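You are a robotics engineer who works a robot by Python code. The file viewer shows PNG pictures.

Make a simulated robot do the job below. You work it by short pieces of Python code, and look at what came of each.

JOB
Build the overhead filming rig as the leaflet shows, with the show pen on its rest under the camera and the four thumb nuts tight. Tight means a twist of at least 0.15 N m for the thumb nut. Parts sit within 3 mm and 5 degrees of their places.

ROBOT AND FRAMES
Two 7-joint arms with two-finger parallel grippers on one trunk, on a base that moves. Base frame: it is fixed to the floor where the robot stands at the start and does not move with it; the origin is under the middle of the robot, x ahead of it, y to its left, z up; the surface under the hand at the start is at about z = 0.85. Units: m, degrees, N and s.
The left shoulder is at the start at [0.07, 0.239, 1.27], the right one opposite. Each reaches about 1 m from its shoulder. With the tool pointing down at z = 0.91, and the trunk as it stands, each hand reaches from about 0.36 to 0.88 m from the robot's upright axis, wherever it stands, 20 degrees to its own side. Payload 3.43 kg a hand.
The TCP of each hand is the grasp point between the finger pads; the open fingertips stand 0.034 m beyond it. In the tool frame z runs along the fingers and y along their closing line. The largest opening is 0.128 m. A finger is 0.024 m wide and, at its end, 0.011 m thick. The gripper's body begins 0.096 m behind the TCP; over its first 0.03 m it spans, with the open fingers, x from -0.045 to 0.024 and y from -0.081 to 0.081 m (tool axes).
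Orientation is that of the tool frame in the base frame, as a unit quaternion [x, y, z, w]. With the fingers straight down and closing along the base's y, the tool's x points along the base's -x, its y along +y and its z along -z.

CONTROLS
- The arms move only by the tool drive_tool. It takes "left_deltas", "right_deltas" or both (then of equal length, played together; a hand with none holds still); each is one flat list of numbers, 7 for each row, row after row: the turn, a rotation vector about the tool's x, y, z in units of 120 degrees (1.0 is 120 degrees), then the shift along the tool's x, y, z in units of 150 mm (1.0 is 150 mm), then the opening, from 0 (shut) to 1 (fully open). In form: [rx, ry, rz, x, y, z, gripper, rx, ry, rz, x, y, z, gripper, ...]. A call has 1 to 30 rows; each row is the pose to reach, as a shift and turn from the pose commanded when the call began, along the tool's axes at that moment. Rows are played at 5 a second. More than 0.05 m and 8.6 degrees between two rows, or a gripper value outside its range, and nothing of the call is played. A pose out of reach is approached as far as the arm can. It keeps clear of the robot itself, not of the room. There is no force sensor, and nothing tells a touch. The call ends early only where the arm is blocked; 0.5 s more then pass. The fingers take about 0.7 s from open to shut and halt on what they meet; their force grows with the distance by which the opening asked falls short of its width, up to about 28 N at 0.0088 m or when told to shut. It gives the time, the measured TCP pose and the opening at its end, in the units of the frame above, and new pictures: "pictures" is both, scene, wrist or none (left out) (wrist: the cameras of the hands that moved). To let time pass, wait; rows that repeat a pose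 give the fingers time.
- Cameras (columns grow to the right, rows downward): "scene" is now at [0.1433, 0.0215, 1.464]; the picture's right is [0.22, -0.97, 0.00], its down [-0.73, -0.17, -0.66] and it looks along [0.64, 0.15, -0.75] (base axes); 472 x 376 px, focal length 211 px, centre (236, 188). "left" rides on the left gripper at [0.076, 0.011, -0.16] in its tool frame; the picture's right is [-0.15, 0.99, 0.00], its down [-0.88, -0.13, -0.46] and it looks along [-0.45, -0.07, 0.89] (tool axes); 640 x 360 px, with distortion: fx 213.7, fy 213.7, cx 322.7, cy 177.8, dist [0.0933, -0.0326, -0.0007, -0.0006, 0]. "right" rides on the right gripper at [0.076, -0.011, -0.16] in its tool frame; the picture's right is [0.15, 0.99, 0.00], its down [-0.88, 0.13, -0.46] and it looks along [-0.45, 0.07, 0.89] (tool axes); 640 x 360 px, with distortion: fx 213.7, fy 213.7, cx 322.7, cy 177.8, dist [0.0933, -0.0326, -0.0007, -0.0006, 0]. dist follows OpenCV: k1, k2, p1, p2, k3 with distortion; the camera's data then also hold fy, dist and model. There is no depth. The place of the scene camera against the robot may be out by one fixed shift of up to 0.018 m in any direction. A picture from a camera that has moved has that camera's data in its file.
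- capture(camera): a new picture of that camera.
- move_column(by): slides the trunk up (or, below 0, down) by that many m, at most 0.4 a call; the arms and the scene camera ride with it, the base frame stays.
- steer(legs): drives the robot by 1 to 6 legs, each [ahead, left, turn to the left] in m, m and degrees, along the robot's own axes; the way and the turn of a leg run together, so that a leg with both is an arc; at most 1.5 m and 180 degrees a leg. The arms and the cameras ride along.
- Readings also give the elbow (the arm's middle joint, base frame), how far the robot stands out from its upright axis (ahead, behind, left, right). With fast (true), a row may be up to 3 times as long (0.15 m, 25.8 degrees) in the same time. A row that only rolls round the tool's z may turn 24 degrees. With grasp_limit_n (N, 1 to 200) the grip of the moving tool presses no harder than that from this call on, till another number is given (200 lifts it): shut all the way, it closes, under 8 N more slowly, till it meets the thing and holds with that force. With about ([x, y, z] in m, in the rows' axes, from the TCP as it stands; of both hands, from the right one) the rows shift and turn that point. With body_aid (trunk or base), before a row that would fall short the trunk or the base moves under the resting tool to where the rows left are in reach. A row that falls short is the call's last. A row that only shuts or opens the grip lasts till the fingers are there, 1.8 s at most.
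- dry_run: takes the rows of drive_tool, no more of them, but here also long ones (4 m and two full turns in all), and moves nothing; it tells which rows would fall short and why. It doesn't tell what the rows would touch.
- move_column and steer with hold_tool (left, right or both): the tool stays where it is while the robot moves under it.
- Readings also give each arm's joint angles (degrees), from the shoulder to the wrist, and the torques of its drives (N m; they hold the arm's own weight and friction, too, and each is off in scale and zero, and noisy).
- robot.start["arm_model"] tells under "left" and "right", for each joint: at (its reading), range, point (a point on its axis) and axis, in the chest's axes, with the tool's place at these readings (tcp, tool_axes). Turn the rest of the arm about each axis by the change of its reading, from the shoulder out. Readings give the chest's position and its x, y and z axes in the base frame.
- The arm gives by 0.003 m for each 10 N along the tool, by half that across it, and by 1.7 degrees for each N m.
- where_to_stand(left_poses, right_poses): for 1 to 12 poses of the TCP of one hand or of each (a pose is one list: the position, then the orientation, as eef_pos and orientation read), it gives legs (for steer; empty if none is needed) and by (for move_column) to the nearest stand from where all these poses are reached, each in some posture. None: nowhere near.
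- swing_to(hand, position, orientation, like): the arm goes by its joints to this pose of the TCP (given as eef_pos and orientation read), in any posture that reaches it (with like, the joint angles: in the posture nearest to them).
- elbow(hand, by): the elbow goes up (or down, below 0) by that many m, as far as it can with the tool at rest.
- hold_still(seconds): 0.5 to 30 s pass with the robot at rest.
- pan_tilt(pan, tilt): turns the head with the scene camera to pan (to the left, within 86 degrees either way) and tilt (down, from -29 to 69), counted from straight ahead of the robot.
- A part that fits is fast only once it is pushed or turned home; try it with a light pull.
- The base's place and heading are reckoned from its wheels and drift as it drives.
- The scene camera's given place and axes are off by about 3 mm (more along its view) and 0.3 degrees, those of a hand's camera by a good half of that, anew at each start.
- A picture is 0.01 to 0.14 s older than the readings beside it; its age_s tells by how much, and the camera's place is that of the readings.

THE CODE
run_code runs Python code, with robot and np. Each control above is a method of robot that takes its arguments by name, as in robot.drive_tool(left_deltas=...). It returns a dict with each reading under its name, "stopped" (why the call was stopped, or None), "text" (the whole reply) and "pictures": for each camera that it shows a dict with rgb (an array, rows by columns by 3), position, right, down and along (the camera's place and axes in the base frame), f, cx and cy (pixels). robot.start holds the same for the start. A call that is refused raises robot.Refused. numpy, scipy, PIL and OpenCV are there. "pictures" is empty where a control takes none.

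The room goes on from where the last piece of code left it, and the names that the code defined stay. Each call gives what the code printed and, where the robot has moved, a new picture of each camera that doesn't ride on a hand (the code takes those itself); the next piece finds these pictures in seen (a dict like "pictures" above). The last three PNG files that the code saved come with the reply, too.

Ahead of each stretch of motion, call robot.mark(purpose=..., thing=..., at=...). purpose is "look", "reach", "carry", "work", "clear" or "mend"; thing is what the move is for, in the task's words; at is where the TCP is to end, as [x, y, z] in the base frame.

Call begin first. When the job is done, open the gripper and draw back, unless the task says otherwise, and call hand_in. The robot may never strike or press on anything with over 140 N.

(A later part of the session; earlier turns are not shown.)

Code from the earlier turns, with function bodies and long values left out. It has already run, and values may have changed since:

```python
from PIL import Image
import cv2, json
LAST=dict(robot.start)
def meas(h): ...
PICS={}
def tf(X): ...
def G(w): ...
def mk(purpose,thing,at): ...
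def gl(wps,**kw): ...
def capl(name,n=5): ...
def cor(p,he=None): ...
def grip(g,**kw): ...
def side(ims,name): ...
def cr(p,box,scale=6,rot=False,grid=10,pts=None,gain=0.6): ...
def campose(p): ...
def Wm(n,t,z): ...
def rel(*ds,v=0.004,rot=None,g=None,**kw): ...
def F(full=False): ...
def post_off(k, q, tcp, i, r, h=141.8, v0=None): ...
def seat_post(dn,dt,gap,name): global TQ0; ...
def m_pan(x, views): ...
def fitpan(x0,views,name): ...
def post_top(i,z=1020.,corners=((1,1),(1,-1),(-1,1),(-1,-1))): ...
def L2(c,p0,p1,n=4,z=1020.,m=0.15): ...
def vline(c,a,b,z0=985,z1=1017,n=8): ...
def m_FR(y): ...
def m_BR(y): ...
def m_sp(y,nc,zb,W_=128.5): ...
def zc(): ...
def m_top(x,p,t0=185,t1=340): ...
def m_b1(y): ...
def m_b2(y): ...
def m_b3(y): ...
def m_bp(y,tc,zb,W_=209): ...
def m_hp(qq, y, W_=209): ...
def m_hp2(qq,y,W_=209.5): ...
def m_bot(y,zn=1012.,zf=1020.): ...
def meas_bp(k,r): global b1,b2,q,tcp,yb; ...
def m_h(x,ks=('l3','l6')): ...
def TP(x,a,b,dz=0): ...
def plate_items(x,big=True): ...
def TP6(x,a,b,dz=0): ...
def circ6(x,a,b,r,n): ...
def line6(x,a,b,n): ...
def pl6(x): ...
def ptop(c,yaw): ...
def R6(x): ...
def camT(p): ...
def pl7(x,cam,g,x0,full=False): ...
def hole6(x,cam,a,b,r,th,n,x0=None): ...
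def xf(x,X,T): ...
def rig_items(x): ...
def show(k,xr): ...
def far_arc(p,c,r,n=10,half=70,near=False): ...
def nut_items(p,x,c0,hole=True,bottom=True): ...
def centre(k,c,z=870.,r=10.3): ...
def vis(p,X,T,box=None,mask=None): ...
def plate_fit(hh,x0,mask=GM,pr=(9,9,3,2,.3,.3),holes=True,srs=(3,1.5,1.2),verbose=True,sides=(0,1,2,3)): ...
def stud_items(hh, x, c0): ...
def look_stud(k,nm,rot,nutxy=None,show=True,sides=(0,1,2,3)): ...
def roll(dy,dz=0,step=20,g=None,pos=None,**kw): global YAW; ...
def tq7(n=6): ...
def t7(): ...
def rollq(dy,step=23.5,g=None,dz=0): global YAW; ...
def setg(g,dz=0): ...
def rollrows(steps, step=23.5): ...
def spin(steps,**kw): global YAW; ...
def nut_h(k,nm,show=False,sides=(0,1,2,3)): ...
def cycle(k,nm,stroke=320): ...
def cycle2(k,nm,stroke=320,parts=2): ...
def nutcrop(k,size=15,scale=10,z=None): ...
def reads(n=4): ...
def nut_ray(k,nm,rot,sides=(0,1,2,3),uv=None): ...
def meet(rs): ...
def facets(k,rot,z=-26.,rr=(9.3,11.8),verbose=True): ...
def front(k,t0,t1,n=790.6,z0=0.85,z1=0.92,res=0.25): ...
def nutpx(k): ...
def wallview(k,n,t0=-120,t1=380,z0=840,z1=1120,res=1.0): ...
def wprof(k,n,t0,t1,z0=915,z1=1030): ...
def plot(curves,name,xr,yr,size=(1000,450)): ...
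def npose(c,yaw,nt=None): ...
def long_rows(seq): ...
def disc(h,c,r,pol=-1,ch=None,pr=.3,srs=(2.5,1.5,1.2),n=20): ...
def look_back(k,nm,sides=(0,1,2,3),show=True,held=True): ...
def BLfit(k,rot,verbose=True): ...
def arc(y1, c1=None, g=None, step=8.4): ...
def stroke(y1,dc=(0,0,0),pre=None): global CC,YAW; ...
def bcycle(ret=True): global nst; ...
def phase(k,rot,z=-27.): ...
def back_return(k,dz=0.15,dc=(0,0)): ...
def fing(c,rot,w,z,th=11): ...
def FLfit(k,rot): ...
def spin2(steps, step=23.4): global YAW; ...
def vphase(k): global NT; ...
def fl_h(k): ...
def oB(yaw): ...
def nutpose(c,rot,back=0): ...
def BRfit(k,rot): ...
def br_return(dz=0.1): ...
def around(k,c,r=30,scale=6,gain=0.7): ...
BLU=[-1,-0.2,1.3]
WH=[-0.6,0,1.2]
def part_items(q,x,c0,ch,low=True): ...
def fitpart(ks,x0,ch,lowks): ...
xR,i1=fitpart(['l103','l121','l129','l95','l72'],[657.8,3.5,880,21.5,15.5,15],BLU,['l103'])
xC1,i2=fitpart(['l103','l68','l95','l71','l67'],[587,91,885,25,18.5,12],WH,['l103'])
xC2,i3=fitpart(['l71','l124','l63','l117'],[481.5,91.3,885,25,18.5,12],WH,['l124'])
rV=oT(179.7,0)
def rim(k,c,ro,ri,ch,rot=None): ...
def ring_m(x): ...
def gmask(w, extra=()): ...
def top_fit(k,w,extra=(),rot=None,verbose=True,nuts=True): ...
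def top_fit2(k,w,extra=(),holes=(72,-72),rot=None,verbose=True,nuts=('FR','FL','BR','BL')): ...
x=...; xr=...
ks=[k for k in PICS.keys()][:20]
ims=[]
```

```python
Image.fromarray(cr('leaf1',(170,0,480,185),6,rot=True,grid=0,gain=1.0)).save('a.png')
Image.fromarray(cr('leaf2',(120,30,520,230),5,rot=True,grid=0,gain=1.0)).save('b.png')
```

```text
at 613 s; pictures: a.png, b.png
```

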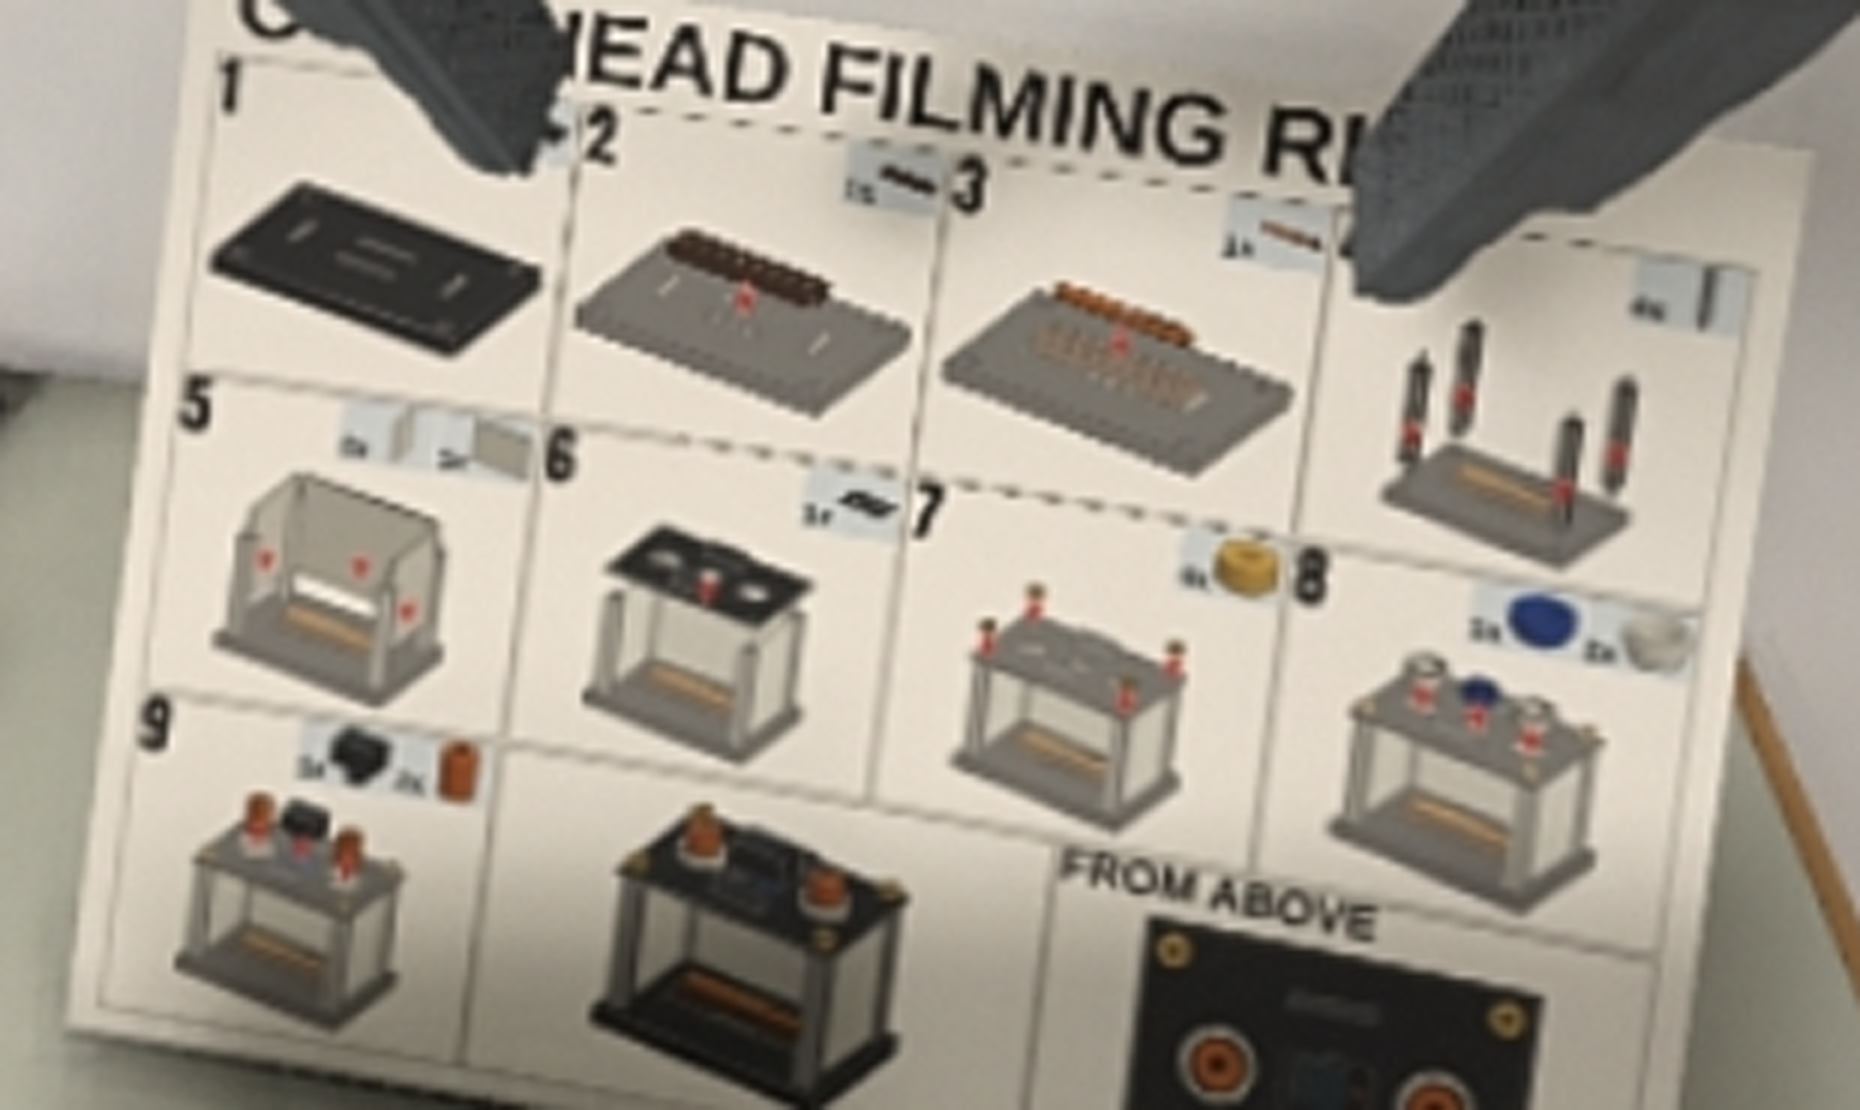

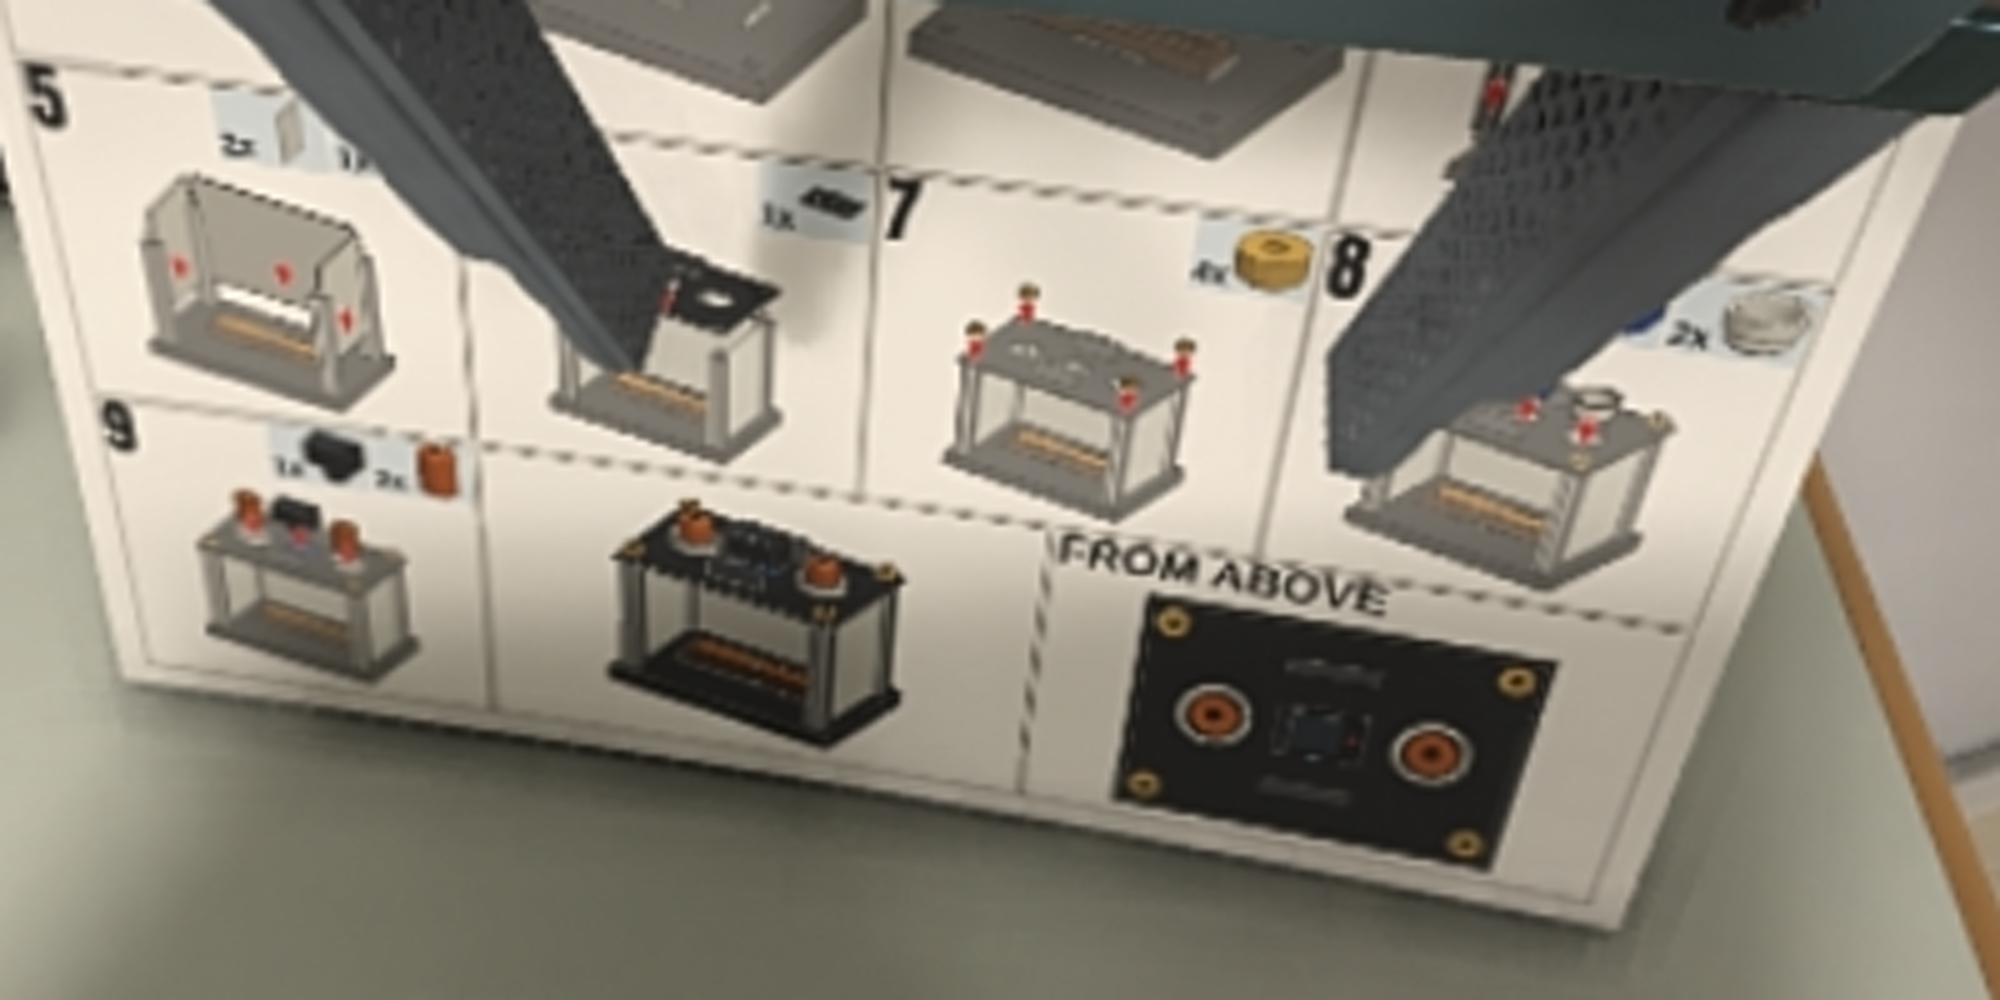

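```python
mk('work','blue ring',Wm(873,168.4,1063.5))
rel((0,0,8.5),(0,0,-2.6),v=0.02); F()
p=capl('r7')
tcp=tf(campose(p)[0])*1000
xr,pr=rim('r7',(872.5,167.7,tcp[2]-24.1),21.4,14,BLU); print(tcp,xr)
x,h,pts=top_fit2('r7',42.7,extra=[(320,160,28)]); print(x)
```

```text
T pos [ 873.1  168.1 1063.9] cmd [ 873.3  168.4 1061.4] rot err [ 0.02 -0.23 -0.13] w 0.0427 J [82.2, 67.2, -88.3, 89.8, -93.4, 84.1, 51.4] tq [19.68, 3.5, 12.03, -0.74, -0.36, 0.15, 0.02] elbow [0.6352 0.4121 1.3361] chest z 1.3618 t 613.5
force [ 0.7  0.1 -2.2]
fit [ -1.4    0.54 -24.1   15.81  21.6 ] sd [0.04 0.03 0.   0.03 0.04] med res 0.06 n=41
[ 874.0577  168.8963 1063.5565] [ -1.4031   0.5365 -24.1     15.8127  21.599 ]
fit [ -1.36   0.81 -37.69  -0.12  -0.33   0.34] sd [0.03 0.11 0.09 0.02 0.11 0.08] med res 0.17 n=117
[ -1.356    0.8065 -37.6889  -0.116   -0.33     0.335 ]
at 614 s; pictures: scene
```

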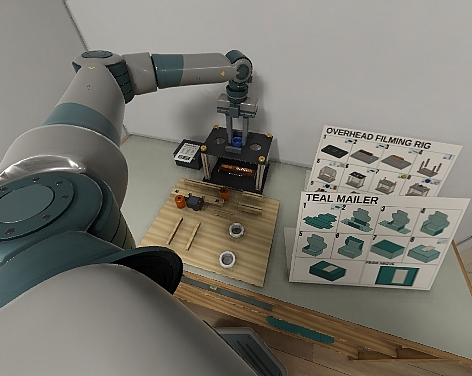

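```python
mk('work','blue ring',Wm(873,168.4,1066))
rel((0,0,-1.2),v=0.01)
grip(G(0.048))
rel((0,0,4.0),v=0.015)
grip(0.0)
TQ0=np.mean([robot.capture(camera='left')['left_joint torques'] for i in range(5)],0)
p=capl('r8')
x,h,pts=top_fit2('r8',42.7,extra=[(320,160,28)]); print(x)
tcp=tf(campose(p)[0])*1000
xr,pr=rim('r8',(872.5,167.7,tcp[2]+x[2]+12),21.4,14,BLU); print(tcp,xr)
```

```text
T pos [ 873.   167.3 1062.3] cmd [ 873.3  168.4 1060.2] rot err [ 0.02 -0.23 -0.13] w 0.0427 J [82.1, 67.2, -88.3, 89.7, -93.4, 84.0, 51.3] tq [19.89, 3.2, 12.2, -0.55, -0.36, 0.12, 0.02] elbow [0.6328 0.4115 1.3358] chest z 1.3619 t 614.1
T pos [ 873.5  167.  1062. ] cmd [ 873.3  168.4 1060.2] rot err [ 0.02 -0.23 -0.13] w 0.048 J [82.0, 67.1, -88.3, 89.6, -93.4, 84.0, 51.3] tq [20.15, 2.96, 12.5, -1.14, -0.25, 0.21, 0.02] elbow [0.6356 0.4122 1.3356] chest z 1.3618 t 614.6
T pos [ 872.3  166.5 1066.7] cmd [ 873.3  168.4 1064.2] rot err [ 0.02 -0.23 -0.13] w 0.048 J [82.3, 67.1, -88.2, 89.9, -93.3, 84.4, 51.5] tq [20.55, 3.82, 12.56, -0.38, -0.24, 0.24, 0.02] elbow [0.6345 0.4112 1.3354] chest z 1.3618 t 615.2
T pos [ 872.8  166.6 1066.7] cmd [ 873.3  168.4 1064.2] rot err [ 0.12 -0.11 -0.02] w 0.0427 J [82.3, 67.0, -88.2, 89.6, -93.2, 84.6, 51.3] tq [20.07, 2.59, 11.94, -1.11, -0.22, 0.02, -0.02] elbow [0.6337 0.4096 1.3362] chest z 1.3619 t 616.1
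Traceback (most recent call last):
  File "code220", line 6, in <module>
    TQ0=np.mean([robot.capture(camera='left')['left_joint torques'] for i in range(5)],0)
                 ~~~~~~~~~~~~~~~~~~~~~~~~~~~~^^^^^^^^^^^^^^^^^^^^^^
KeyError: 'left_joint torques'
at 616 s; pictures: scene
```

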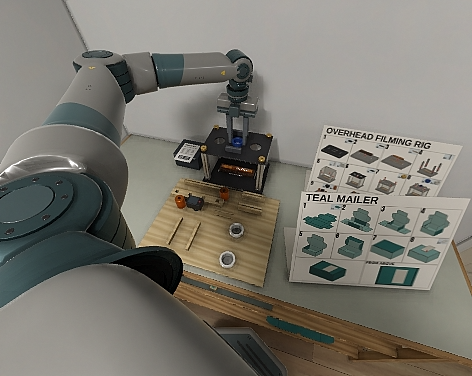

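```python
F()
p=capl('r8')
x,h,pts=top_fit2('r8',42.7,extra=[(320,160,28)]); print(x)
tcp=tf(campose(p)[0])*1000
xr,pr=rim('r8',(872.5,167.7,tcp[2]+x[2]+12),21.4,14,BLU); print(tcp,xr)
```

```text
force [ 0.9 -0.7 -2.5]
fit [ -1.28   1.27 -39.4   -0.15  -0.19   0.09] sd [0.04 0.13 0.09 0.03 0.13 0.08] med res 0.18 n=121
[ -1.2757   1.2684 -39.3979  -0.1505  -0.1908   0.0906]
fit [ -0.99   0.48 -27.4   15.82  21.56] sd [0.04 0.04 0.01 0.03 0.05] med res 0.07 n=41
[ 874.6608  166.7722 1065.1973] [ -0.9944   0.4809 -27.3979  15.8164  21.5566]
at 616 s; pictures: none, as the robot has not moved
```

```python
TQ0=np.array(LAST['left_joint torques'])
mk('work','blue ring',Wm(873,168.4,1066))
rel((0,0,-9.0),v=0.012); F()
p=capl('r9')
x,h,pts=top_fit2('r9',42.7,extra=[(320,160,28)]); print(x)
tcp=tf(campose(p)[0])*1000
xr,pr=rim('r9',(872.5,167.7,tcp[2]+x[2]+12),21.4,14,BLU); print(tcp,xr)
```

```text
T pos [ 872.6  166.6 1066.6] cmd [ 873.3  168.4 1055.2] rot err [ 0.04 -0.57 -0.02] w 0.0427 J [82.0, 66.9, -88.1, 89.4, -93.6, 84.2, 51.4] tq [10.68, -0.3, 6.44, -0.02, 0.53, -0.36, 0.06] elbow [0.6353 0.4125 1.336 ] chest z 1.3625 t 616.8
force [ -1.4  -3.4 -17.2]
fit [ -1.37   1.32 -39.35  -0.19  -0.17   0.44] sd [0.05 0.15 0.1  0.03 0.15 0.1 ] med res 0.20 n=123
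[ -1.3729   1.3162 -39.3541  -0.1872  -0.1711   0.442 ]
fit [ -0.94   0.49 -27.35  15.84  21.62] sd [0.03 0.03 0.   0.02 0.03] med res 0.05 n=41
[ 873.9319  167.1355 1065.7504] [ -0.9448   0.4945 -27.3541  15.8435  21.6203]
at 617 s; pictures: scene
```

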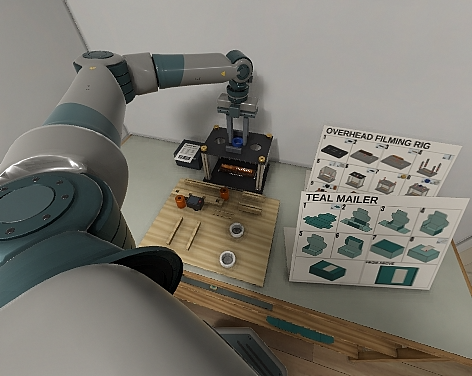

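```python
rel((0,0,-4.5),v=0.008); F()
p=capl('r10')
x,h,pts=top_fit2('r10',42.7,extra=[(320,160,28)]); print(x)
zs=tf(meas('left')[0])[2]*1000
rel((0,0,zs-2.4+1.7-zc()),v=0.015); F()
p=capl('r11')
x,h,pts=top_fit2('r11',42.7,extra=[(320,160,28)]); print(x)
tcp=tf(campose(p)[0])*1000
xr,pr=rim('r11',(872.5,167.7,tcp[2]+x[2]+12),21.4,14,BLU); print(tcp,xr)
```

```text
T pos [ 873.2  165.4 1063.2] cmd [ 873.3  168.4 1050.7] rot err [ 0.04 -0.57  0.21] w 0.0432 J [81.7, 66.8, -88.1, 89.2, -93.7, 84.0, 51.5] tq [9.73, -0.7, 6.0, -0.18, 0.39, -0.84, -0.07] elbow [0.6385 0.41   1.3335] chest z 1.3623 t 617.3
force [  0.4  -4.4 -19.9]
fit [ -1.35   1.18 -36.3   -0.42  -0.15   0.43] sd [0.03 0.09 0.06 0.02 0.09 0.05] med res 0.13 n=119
[ -1.3496   1.1828 -36.3021  -0.4199  -0.1453   0.4301]
T pos [ 873.7  165.4 1063.3] cmd [ 873.3  168.4 1062.5] rot err [ 0.23  0.02 -0.02] w 0.0427 J [81.6, 66.8, -88.5, 89.4, -93.5, 83.9, 51.4] tq [21.56, 2.91, 13.4, -0.1, 0.07, -0.22, -0.02] elbow [0.6354 0.4109 1.3393] chest z 1.368 t 617.9
force [-0.7 -1.1  3.5]
fit [ -1.46   1.27 -35.98  -0.13  -0.34   0.08] sd [0.04 0.14 0.09 0.03 0.13 0.09] med res 0.20 n=121
[ -1.4564   1.2671 -35.9767  -0.1326  -0.3403   0.0826]
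fit [ -1.03   0.49 -23.98  15.89  21.62] sd [0.04 0.03 0.01 0.03 0.05] med res 0.07 n=41
[ 873.8625  166.7638 1062.7183] [ -1.0278   0.4869 -23.9766  15.8892  21.6227]
at 618 s; pictures: scene
```

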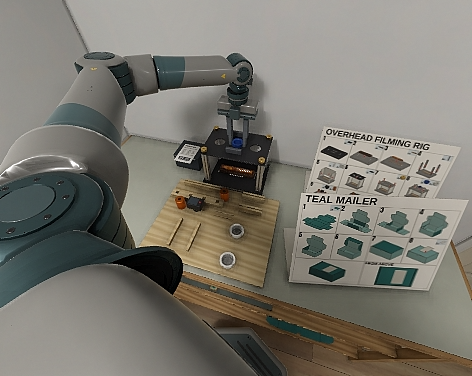

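```python
rel((0,0,1.2),v=0.006); F()
p=capl('r12')
x,h,pts=top_fit2('r12',42.7,extra=[(320,160,28)]); print(x)
tcp=tf(campose(p)[0])*1000
xr,pr=rim('r12',(872.5,167.7,tcp[2]+x[2]+12),21.4,14,BLU); print(tcp,xr)
```

```text
T pos [ 873.3  166.5 1064.6] cmd [ 873.3  168.4 1063.7] rot err [ 0.12 -0.11 -0.02] w 0.0427 J [81.8, 66.9, -88.3, 89.5, -93.4, 84.0, 51.3] tq [21.14, 3.2, 13.1, -0.09, -0.09, 0.01, 0.06] elbow [0.6349 0.4114 1.3427] chest z 1.3678 t 618.5
force [-0.9 -0.2  3.1]
fit [ -1.11   1.36 -38.93  -0.11  -0.28   0.05] sd [0.04 0.13 0.09 0.03 0.13 0.09] med res 0.19 n=123
[ -1.1104   1.3596 -38.9272  -0.1114  -0.2842   0.0532]
fit [ -2.28   0.75 -26.93  16.13  21.96] sd [0.06 0.05 0.01 0.04 0.07] med res 0.10 n=41
[ 873.8828  166.3779 1065.9476] [ -2.2834   0.7501 -26.9272  16.1274  21.9559]
at 619 s; pictures: scene
```

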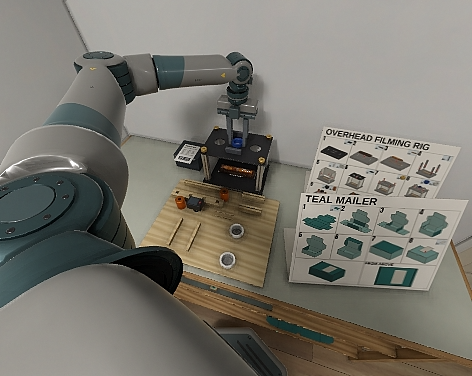

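```python
mk('work','blue ring',Wm(873,168.4,1066))
rel((0,0,-1.8),v=0.01); F()
grip(G(0.048))
rel((0,0,3.0),v=0.015)
grip(0.0)
TQ0=np.array(LAST['left_joint torques'])
p=capl('r13')
x,h,pts=top_fit2('r13',42.7,extra=[(320,160,28)]); print(x)
tcp=tf(campose(p)[0])*1000
xr,pr=rim('r13',(872.5,167.7,tcp[2]+x[2]+12),21.4,14,BLU); print(tcp,xr)
rel((0,0,12.5),v=0.025); F()
p=capl('r14')
x,h,pts=top_fit2('r14',42.7,extra=[(320,160,28)]); print(x)
xr2,pr=rim('r14',(872.5,167.7,tf(campose(p)[0])[2]*1000+xr[2]),21.4,14,BLU); print(xr2)
```

```text
T pos [ 873.3  165.9 1065.6] cmd [ 873.3  168.4 1061.9] rot err [ 0.12 -0.11 -0.02] w 0.0427 J [81.7, 66.9, -88.3, 89.4, -93.4, 83.9, 51.3] tq [19.74, 2.75, 12.3, -1.19, -0.26, -0.07, -0.02] elbow [0.6364 0.4115 1.3392] chest z 1.3678 t 619.0
force [ 0.4 -0.1 -0. ]
T pos [ 872.1  165.4 1064. ] cmd [ 873.3  168.4 1061.9] rot err [ 0.12 -0.11 -0.02] w 0.0476 J [81.6, 66.9, -88.3, 89.4, -93.4, 83.8, 51.3] tq [19.74, 4.03, 12.42, -0.85, -0.25, 0.13, -0.05] elbow [0.6364 0.4115 1.3392] chest z 1.3678 t 619.8
T pos [ 873.   166.9 1067. ] cmd [ 873.3  168.4 1064.9] rot err [ 0.12 -0.11 -0.02] w 0.0476 J [81.8, 66.9, -88.2, 89.4, -93.3, 84.2, 51.2] tq [20.69, 3.39, 12.26, -1.15, -0.25, 0.33, -0.06] elbow [0.6367 0.4111 1.3388] chest z 1.3678 t 620.4
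T pos [ 872.5  168.6 1067.6] cmd [ 873.3  168.4 1064.9] rot err [-0.1  -0.24 -0.13] w 0.0428 J [81.7, 67.2, -88.1, 89.7, -93.4, 83.9, 51.3] tq [19.35, 3.68, 12.22, -1.1, -0.23, 0.29, -0.04] elbow [0.6349 0.4132 1.3393] chest z 1.3678 t 621.6
fit [ -1.12   0.96 -40.8   -0.09  -0.03   0.26] sd [0.04 0.12 0.09 0.03 0.12 0.08] med res 0.18 n=125
[ -1.1211   0.9614 -40.8023  -0.0936  -0.0347   0.2646]
fit [ -1.25   0.5  -28.8   15.87  21.56] sd [0.03 0.03 0.   0.02 0.04] med res 0.05 n=41
[ 873.4013  168.3    1065.8549] [ -1.2538   0.4999 -28.8023  15.8713  21.5636]
T pos [ 872.7  167.9 1078.9] cmd [ 873.3  168.4 1077.4] rot err [-0.1  -0.24 -0.13] w 0.0428 J [82.7, 67.4, -87.5, 90.0, -93.1, 85.3, 51.3] tq [20.69, 2.89, 12.55, -1.17, -0.24, 0.27, -0.02] elbow [0.6365 0.4121 1.3471] chest z 1.3678 t 622.4
force [ 0.2 -0.5  1.4]
fit [ -1.14   0.79 -52.61  -0.12  -0.25   0.32] sd [0.05 0.13 0.09 0.03 0.14 0.1 ] med res 0.20 n=133
[ -1.1359   0.7941 -52.6142  -0.1219  -0.2493   0.3215]
fit [ -1.27   0.49 -28.8   15.86  21.62] sd [0.03 0.03 0.   0.03 0.04] med res 0.06 n=41
[ -1.27     0.4927 -28.8023  15.8645  21.6179]
at 622 s; pictures: scene
```

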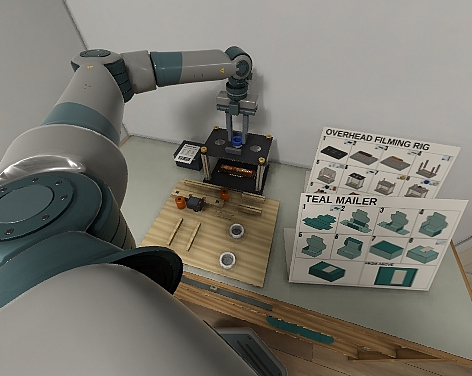

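```python
TQ0=np.array([20.1,3.3,12.25,-0.95,-0.25,0.2,-0.03])
mk('work','blue ring',Wm(873,168.4,1067))
rel((0,0,-12.0),(0,0,-22.2),v=0.018); F()
p=capl('r15')
x,h,pts=top_fit2('r15',42.7,extra=[(320,160,28)]); print(x)
tcp=tf(campose(p)[0])*1000
xr,pr=rim('r15',(872.5,167.7,tcp[2]+x[2]+12),21.4,14,BLU); print(tcp,xr)
```

```text
T pos [ 874.   167.4 1067. ] cmd [ 873.3  168.4 1055.2] rot err [ 0.03 -0.46 -0.02] w 0.0429 J [81.1, 66.9, -87.7, 89.1, -93.8, 83.7, 51.2] tq [11.29, 0.64, 6.69, -1.06, -0.11, -0.62, -0.12] elbow [0.6356 0.4112 1.3399] chest z 1.3697 t 623.7
force [  2.   -3.  -18.3]
fit [ -1.88   0.62 -39.47  -0.36  -0.08   0.55] sd [0.04 0.09 0.08 0.03 0.09 0.08] med res 0.17 n=121
[ -1.8785   0.6231 -39.4672  -0.3558  -0.0798   0.5518]
fit [ -1.17   0.51 -27.47  15.89  21.64] sd [0.03 0.03 0.   0.02 0.04] med res 0.05 n=41
[ 875.2195  167.8877 1065.3854] [ -1.1718   0.5107 -27.4671  15.8869  21.6448]
at 624 s; pictures: scene
```

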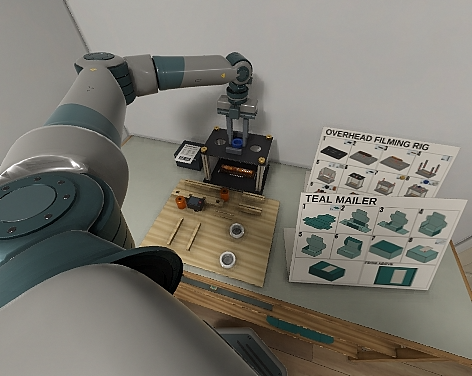

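```python
rel((0,0,1065.6-zc()),v=0.012); F()
p=capl('r16')
x,h,pts=top_fit2('r16',42.7,extra=[(320,160,28)]); print(x)
tcp=tf(campose(p)[0])*1000
xr,pr=rim('r16',(872.5,167.7,tcp[2]+x[2]+12),21.4,14,BLU); print(tcp,xr)
```

```text
T pos [ 874.4  167.2 1067.1] cmd [ 873.3  168.4 1065.6] rot err [ 0.    0.   -0.13] w 0.0427 J [81.3, 66.9, -87.5, 89.3, -93.5, 84.2, 51.1] tq [22.27, 3.89, 13.48, -1.29, -0.77, -0.35, -0.03] elbow [0.6356 0.4112 1.3399] chest z 1.3666 t 624.2
force [ 3.  -0.1  2.3]
fit [ -2.     0.69 -39.    -0.18  -0.12   0.14] sd [0.04 0.11 0.09 0.03 0.12 0.1 ] med res 0.18 n=121
[ -1.9965   0.6934 -39.0019  -0.1793  -0.1204   0.1382]
fit [ -1.31   0.52 -27.    15.88  21.61] sd [0.03 0.02 0.   0.02 0.03] med res 0.05 n=41
[ 875.9144  168.0152 1065.7767] [ -1.3146   0.5159 -27.0019  15.8792  21.6058]
at 624 s; pictures: scene
```

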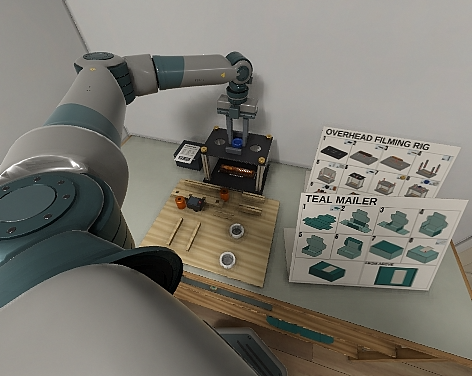

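```python
mk('clear','blue ring',Wm(860,165,1105))
rel((0,0,-1.0),v=0.01,g=G(0.054))
mk('reach','white cup',Wm(591,92,909.5))
gl([(Wm(873,168.4,1100),rV,G(0.058)),(Wm(760,135,1102),rV,G(0.066)),(Wm(620,96,1010),rV,G(0.066)),(Wm(591,92,935),rV,G(0.066))],v=0.16,blend=0.03)
p=capl('c1')
x1,pts=rim('c1',(591.2,91.8,884.5),24.7,19.5,WH); print(x1, tf(campose(p)[0])*1000)
side([cr(p,(240,60,400,220),5,pts=pts)],'a')
```

```text
T pos [ 874.1  166.  1065.9] cmd [ 873.3  168.4 1064.6] rot err [-0.11 -0.12 -0.13] w 0.0538 J [81.3, 66.9, -87.4, 89.2, -93.5, 84.2, 51.0] tq [19.75, 4.1, 12.17, -0.82, -0.37, 0.15, 0.03] elbow [0.6392 0.4113 1.3424] chest z 1.367 t 624.8
T pos [592.1  91.9 935.2] cmd [591.  92. 935.] rot err [-0.08 -0.47 -0.13] w 0.0659 J [65.3, 66.1, -98.6, 133.6, -120.1, 75.3, 101.0] tq [14.19, 7.49, 9.83, 2.47, -0.27, 0.18, -0.04] elbow [0.6239 0.4126 1.2751] chest z 1.364 t 628.0
fit [ -3.19   0.34 -51.3   19.06  24.49] sd [0.2  0.15 0.01 0.16 0.2 ] med res 0.19 n=39
[ -3.1886   0.3447 -51.2954  19.0636  24.4935] [593.1832  91.4793 935.7954]
at 628 s; pictures: scene, a.png
```

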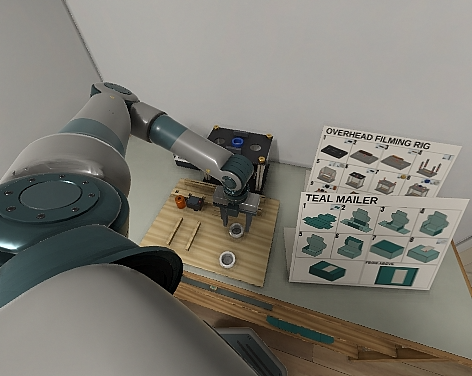

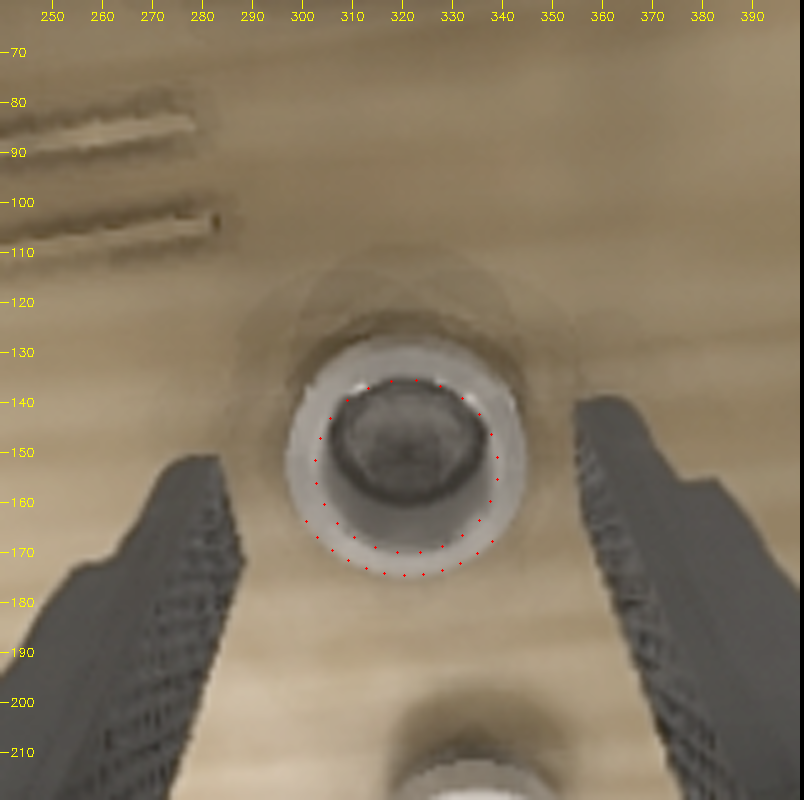

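```python
mk('reach','white cup',Wm(589,92,911))
gl([(Wm(589,92,925),rV,G(0.062)),(Wm(589,92,910.5),rV,G(0.058))],v=0.04,blend=0.005)
p=capl('c2')
x1,pts=rim('c2',(591.2,91.8,884.5),24.7,19.5,WH); print(x1, tf(campose(p)[0])*1000)
side([cr(p,(240,90,400,220),5,pts=pts)],'a')
```

```text
T pos [588.3  92.4 911.3] cmd [589.   92.  910.5] rot err [ 0.14 -0.33 -0.13] w 0.0581 J [62.4, 65.0, -99.3, 131.6, -123.1, 73.4, 101.3] tq [14.13, 7.35, 9.38, 2.91, -0.41, 0.17, 0.04] elbow [0.6223 0.4111 1.2628] chest z 1.364 t 628.9
fit [ -0.12  -0.72 -26.85  19.51  24.52] sd [0.14 0.15 0.01 0.12 0.15] med res 0.17 n=35
[ -0.1241  -0.7195 -26.8459  19.507   24.5205] [590.0623  93.523  911.3459]
at 629 s; pictures: scene, a.png
```

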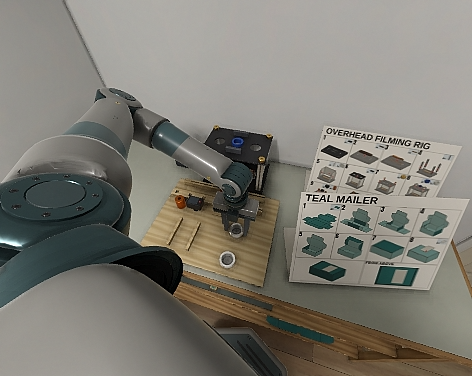

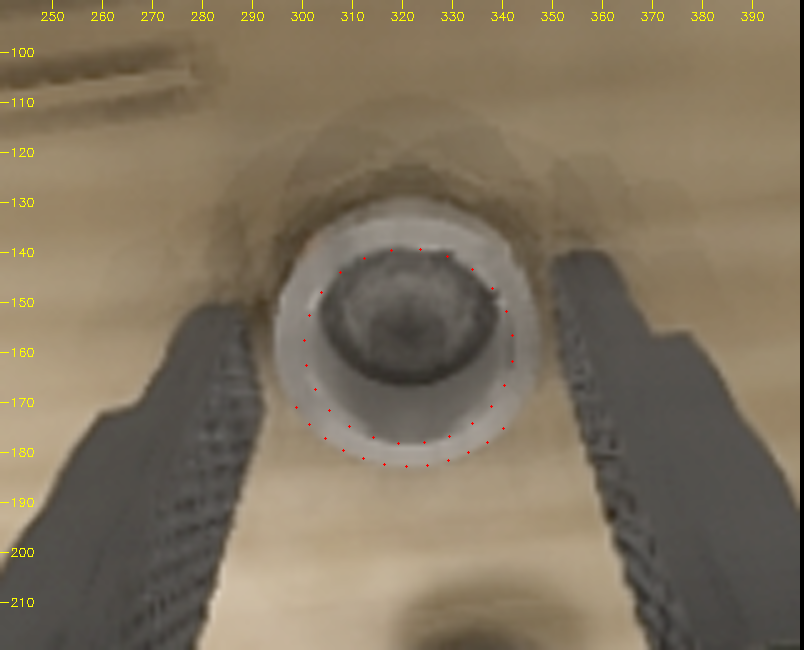

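```python
grip(0.0)
assert 0.044<LAST['left_grip_width']<0.052
mk('carry','white cup',Wm(872.5,95.7,1065))
gl([(Wm(590,92,950),rV,0.0),(Wm(640,93,1050),rV,0.0),(Wm(740,95,1110),rV,0.0),(Wm(860,95.7,1108),rV,0.0),(Wm(872.3,95.7,1083.5),rV,0.0)],v=0.10,blend=0.03)
p=capl('c3')
tcp=tf(campose(p)[0])*1000
x1,pts=rim('c3',(tcp[0],tcp[1],tcp[2]-26.85),24.7,19.5,WH); print(x1, tcp)
side([cr(p,(120,60,460,260),5,pts=pts)],'a')
```

```text
T pos [589.2  91.2 911.3] cmd [589.   92.  910.5] rot err [ 0.13 -0.22 -0.13] w 0.0489 J [62.4, 64.9, -99.3, 131.6, -122.9, 73.5, 101.3] tq [15.04, 7.2, 9.34, 2.43, -0.27, 0.27, 0.0] elbow [0.6207 0.4121 1.2606] chest z 1.364 t 629.9
T pos [ 873.5   95.2 1086.6] cmd [ 872.3   95.7 1083.5] rot err [-0.09 -0.35 -0.13] w 0.0489 J [83.6, 60.0, -86.9, 89.0, -93.5, 87.1, 57.7] tq [22.15, 2.01, 12.3, -0.45, -0.38, 0.15, 0.05] elbow [0.6617 0.3631 1.3388] chest z 1.3659 t 632.8
fit [ -0.13   0.5  -26.85  19.65  24.64] sd [0.04 0.04 0.01 0.03 0.05] med res 0.08 n=37
[ -0.1302   0.5005 -26.85    19.6468  24.6393] [ 874.671    92.9006 1085.2958]
at 633 s; pictures: scene, a.png
```

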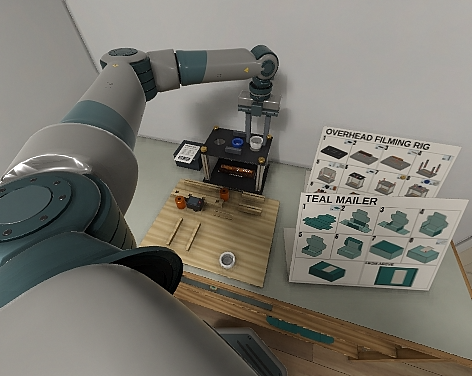

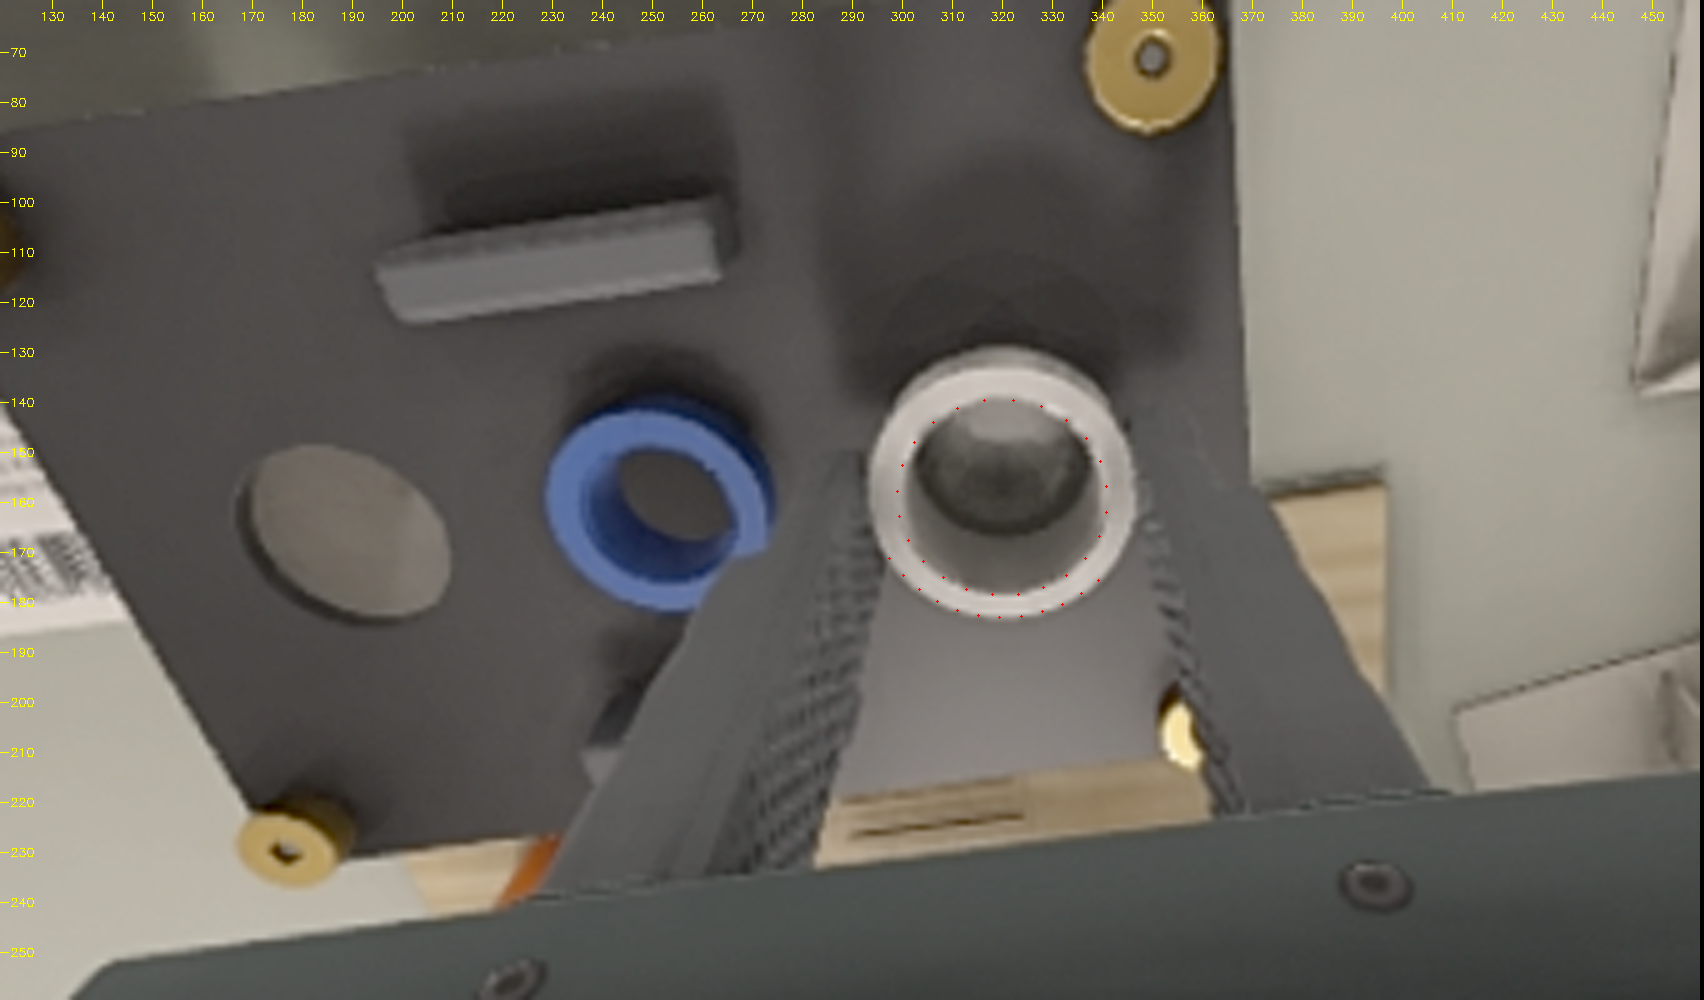

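```python
x,h,pts=top_fit2('c3',48.9,extra=[(320,158,31)],holes=(72,),nuts=('FL','BR','BL')); print(x)
print('hole',TP6(x,0,-72),'cup',x1[:3])
xr,pr=rim('c3',tcp+TP6(x,0,0,12),21.6,15.85,BLU); print(xr,TP6(x,0,0,12))
side([cr(p,(90,40,400,260),5,pts=np.r_[pts,pr])],'a')
```

```text
fit [ -1.62  73.44 -59.68  -0.12   0.32   0.4 ] sd [0.04 0.07 0.26 0.03 0.17 0.06] med res 0.16 n=113
[ -1.6238  73.4437 -59.6785  -0.1166   0.321    0.3986]
hole [ -1.7717   1.445  -60.0814] cup [ -0.1302   0.5005 -26.85  ]
fit [ -1.13  73.02 -47.68  15.84  21.59] sd [0.03 0.03 0.   0.02 0.05] med res 0.06 n=37
[ -1.1312  73.0182 -47.679   15.8437  21.5947] [ -1.5404  73.3764 -47.679 ]
at 633 s; pictures: a.png
```

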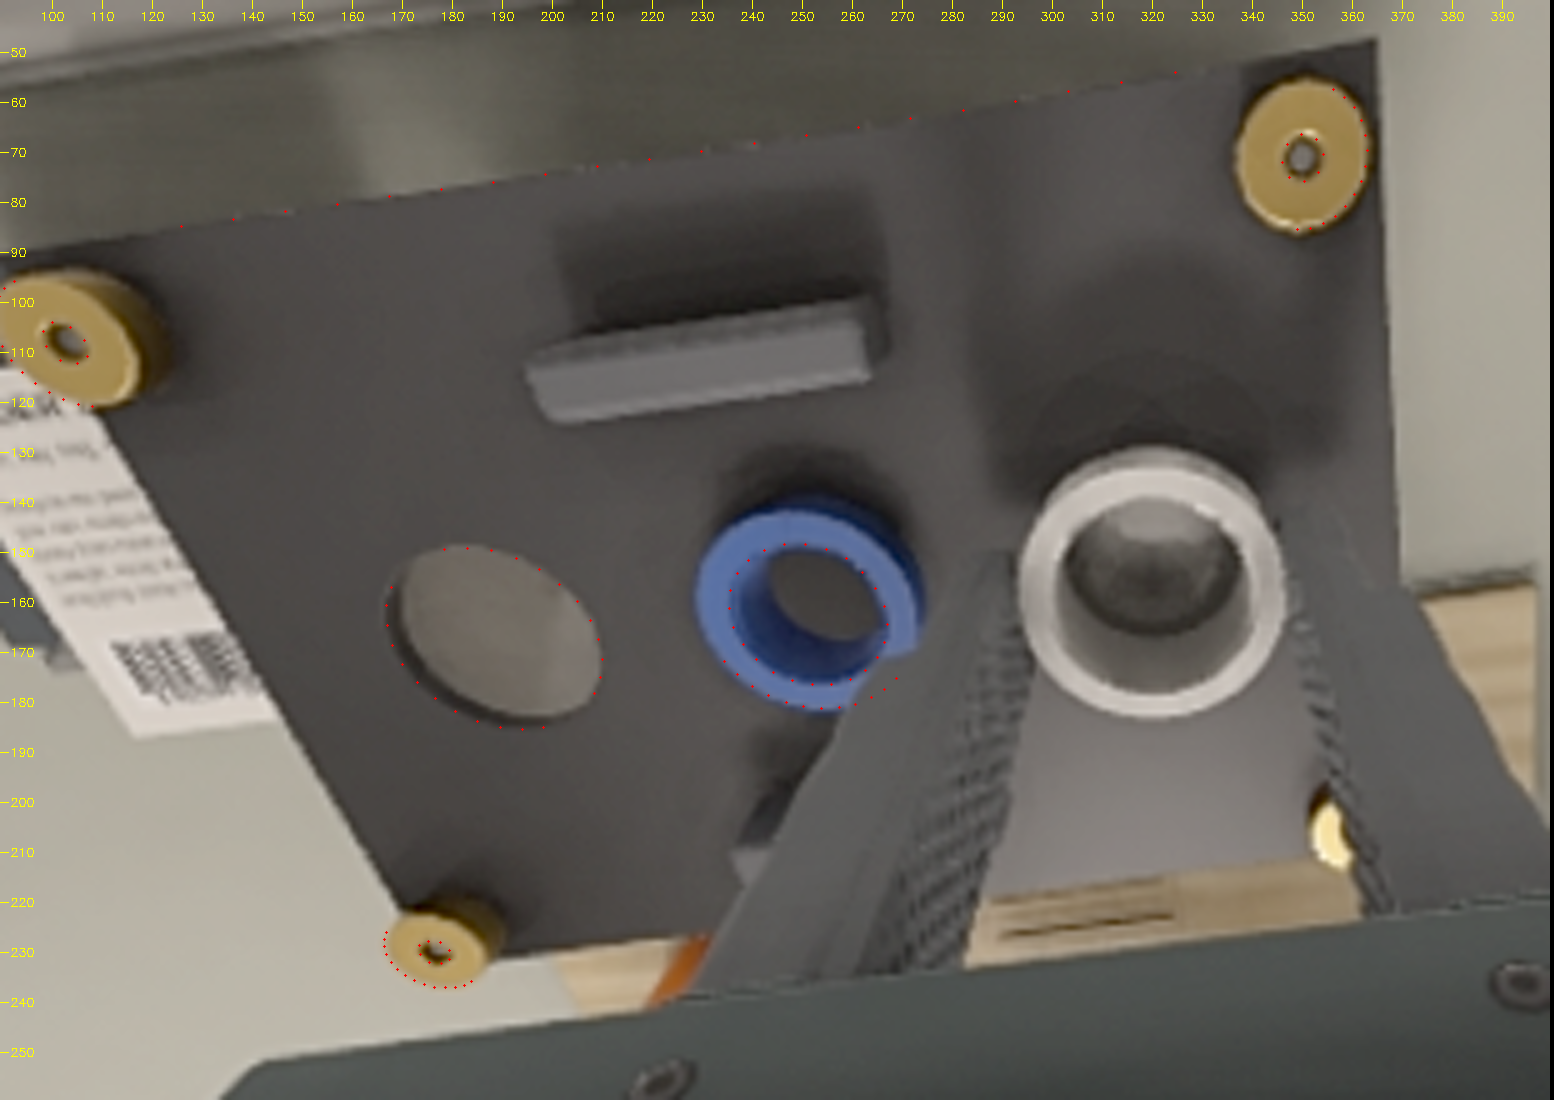

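```python
mk('carry','white cup',Wm(871,96.6,1065))
rel((-1.6,0.95,-4.0),v=0.012)
TQ0=np.array(LAST['left_joint torques'])
def chk(k,b,w,nuts,holes,r=31):
    p=capl(k); x,h,pts=top_fit2(k,w,extra=[(320,158,r)],holes=holes,nuts=nuts); print('hole',TP6(x,0,b).round(2)); return x
x=chk('c4',-72,48.9,('FL','BR','BL'),(72,))
```

```text
T pos [ 871.3   95.9 1081.5] cmd [ 870.7   96.6 1079.5] rot err [-0.09 -0.35 -0.13] w 0.0489 J [83.2, 60.2, -87.0, 89.3, -93.7, 86.6, 57.8] tq [22.39, 3.12, 12.29, -0.56, -0.39, 0.14, 0.01] elbow [0.6613 0.365  1.3397] chest z 1.3659 t 633.5
fit [ -0.3   72.64 -55.29  -0.07   0.23   0.36] sd [0.04 0.07 0.2  0.02 0.13 0.05] med res 0.15 n=114
hole [ -0.39   0.64 -55.59]
at 634 s; pictures: scene
```

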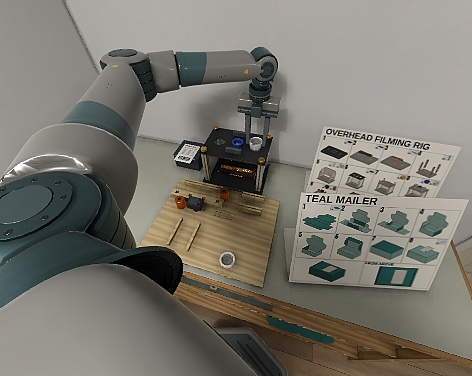

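```python
rel((-0.2,0.1,-18.0),v=0.016); F()
x=chk('c5',-72,48.9,('FL','BR','BL'),(72,))
tcp=tf(campose(cor('c5'))[0])*1000
x2,pts=rim('c5',(tcp[0],tcp[1],tcp[2]-26.85),24.7,19.5,WH); print(x2)
```

```text
T pos [ 871.3   96.2 1065.6] cmd [ 870.5   96.8 1061.5] rot err [-0.09 -0.35 -0.13] w 0.0489 J [81.6, 60.0, -87.3, 89.1, -94.4, 85.0, 57.8] tq [20.9, 3.79, 11.42, -0.68, -0.38, 0.24, -0.04] elbow [0.6623 0.3641 1.3323] chest z 1.366 t 634.6
force [-0.2  0.7 -2.1]
fit [  0.75  72.34 -38.42  -0.11   0.13   0.25] sd [0.03 0.06 0.13 0.02 0.09 0.04] med res 0.13 n=107
hole [  0.61   0.34 -38.58]
fit [ -0.12   0.51 -26.85  19.66  24.65] sd [0.04 0.04 0.01 0.03 0.05] med res 0.07 n=37
[ -0.1212   0.5125 -26.85    19.6603  24.6499]
at 635 s; pictures: scene
```

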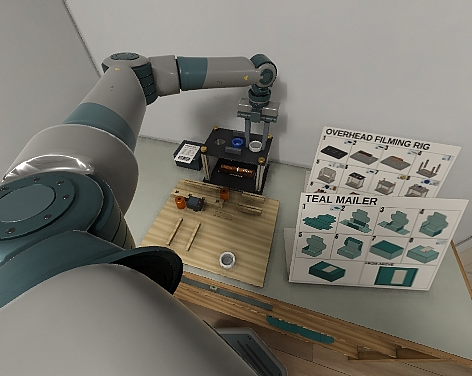

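```python
mk('work','white cup',Wm(871,96.8,1065))
rel((0.5,0,-8.0),v=0.012); F()
x=chk('c6',-72,48.9,('FL','BR','BL'),(72,))
zs=1061.5+1.0-(38.58+TP6(x,0,-72)[2])
print('seat cmd',zs)
rel((0,0,zs+1.5-zc()),v=0.015); F()
x=chk('c7',-72,48.9,('FL','BR','BL'),(72,))
tcp=tf(campose(cor('c7'))[0])*1000
x2,pts=rim('c7',(tcp[0],tcp[1],tcp[2]+TP6(x,0,-72)[2]+12),24.7,19.5,WH); print(x2)
```

```text
T pos [ 871.    96.2 1065.5] cmd [ 871.    96.8 1053.5] rot err [-0.07 -0.58 -0.02] w 0.0489 J [81.4, 59.8, -87.2, 88.7, -94.7, 84.8, 57.6] tq [12.85, 0.62, 6.77, -0.92, -0.11, -0.45, -0.02] elbow [0.6606 0.3629 1.3319] chest z 1.3673 t 635.2
force [  0.8  -2.8 -17.8]
fit [  0.87  72.22 -38.24  -0.13   0.12   0.59] sd [0.03 0.05 0.12 0.02 0.08 0.04] med res 0.13 n=106
hole [  0.71   0.22 -38.4 ]
seat cmd 1062.3154549508213
T pos [ 870.6   95.8 1066. ] cmd [ 871.    96.8 1063.8] rot err [-0.2  -0.36 -0.13] w 0.0489 J [81.6, 60.0, -87.0, 89.1, -94.5, 85.2, 57.9] tq [22.17, 3.61, 12.61, -0.42, -0.34, 0.11, 0.04] elbow [0.6628 0.3635 1.3323] chest z 1.3667 t 636.2
force [-0.2  0.1  0.4]
fit [  0.52  73.1  -39.08  -0.08   0.17   0.28] sd [0.04 0.08 0.18 0.02 0.12 0.05] med res 0.17 n=108
hole [  0.41   1.1  -39.3 ]
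fit [ -0.34   0.53 -27.3   19.72  24.76] sd [0.03 0.03 0.   0.02 0.04] med res 0.06 n=37
[ -0.3442   0.5349 -27.2977  19.7186  24.7649]
at 636 s; pictures: scene
```

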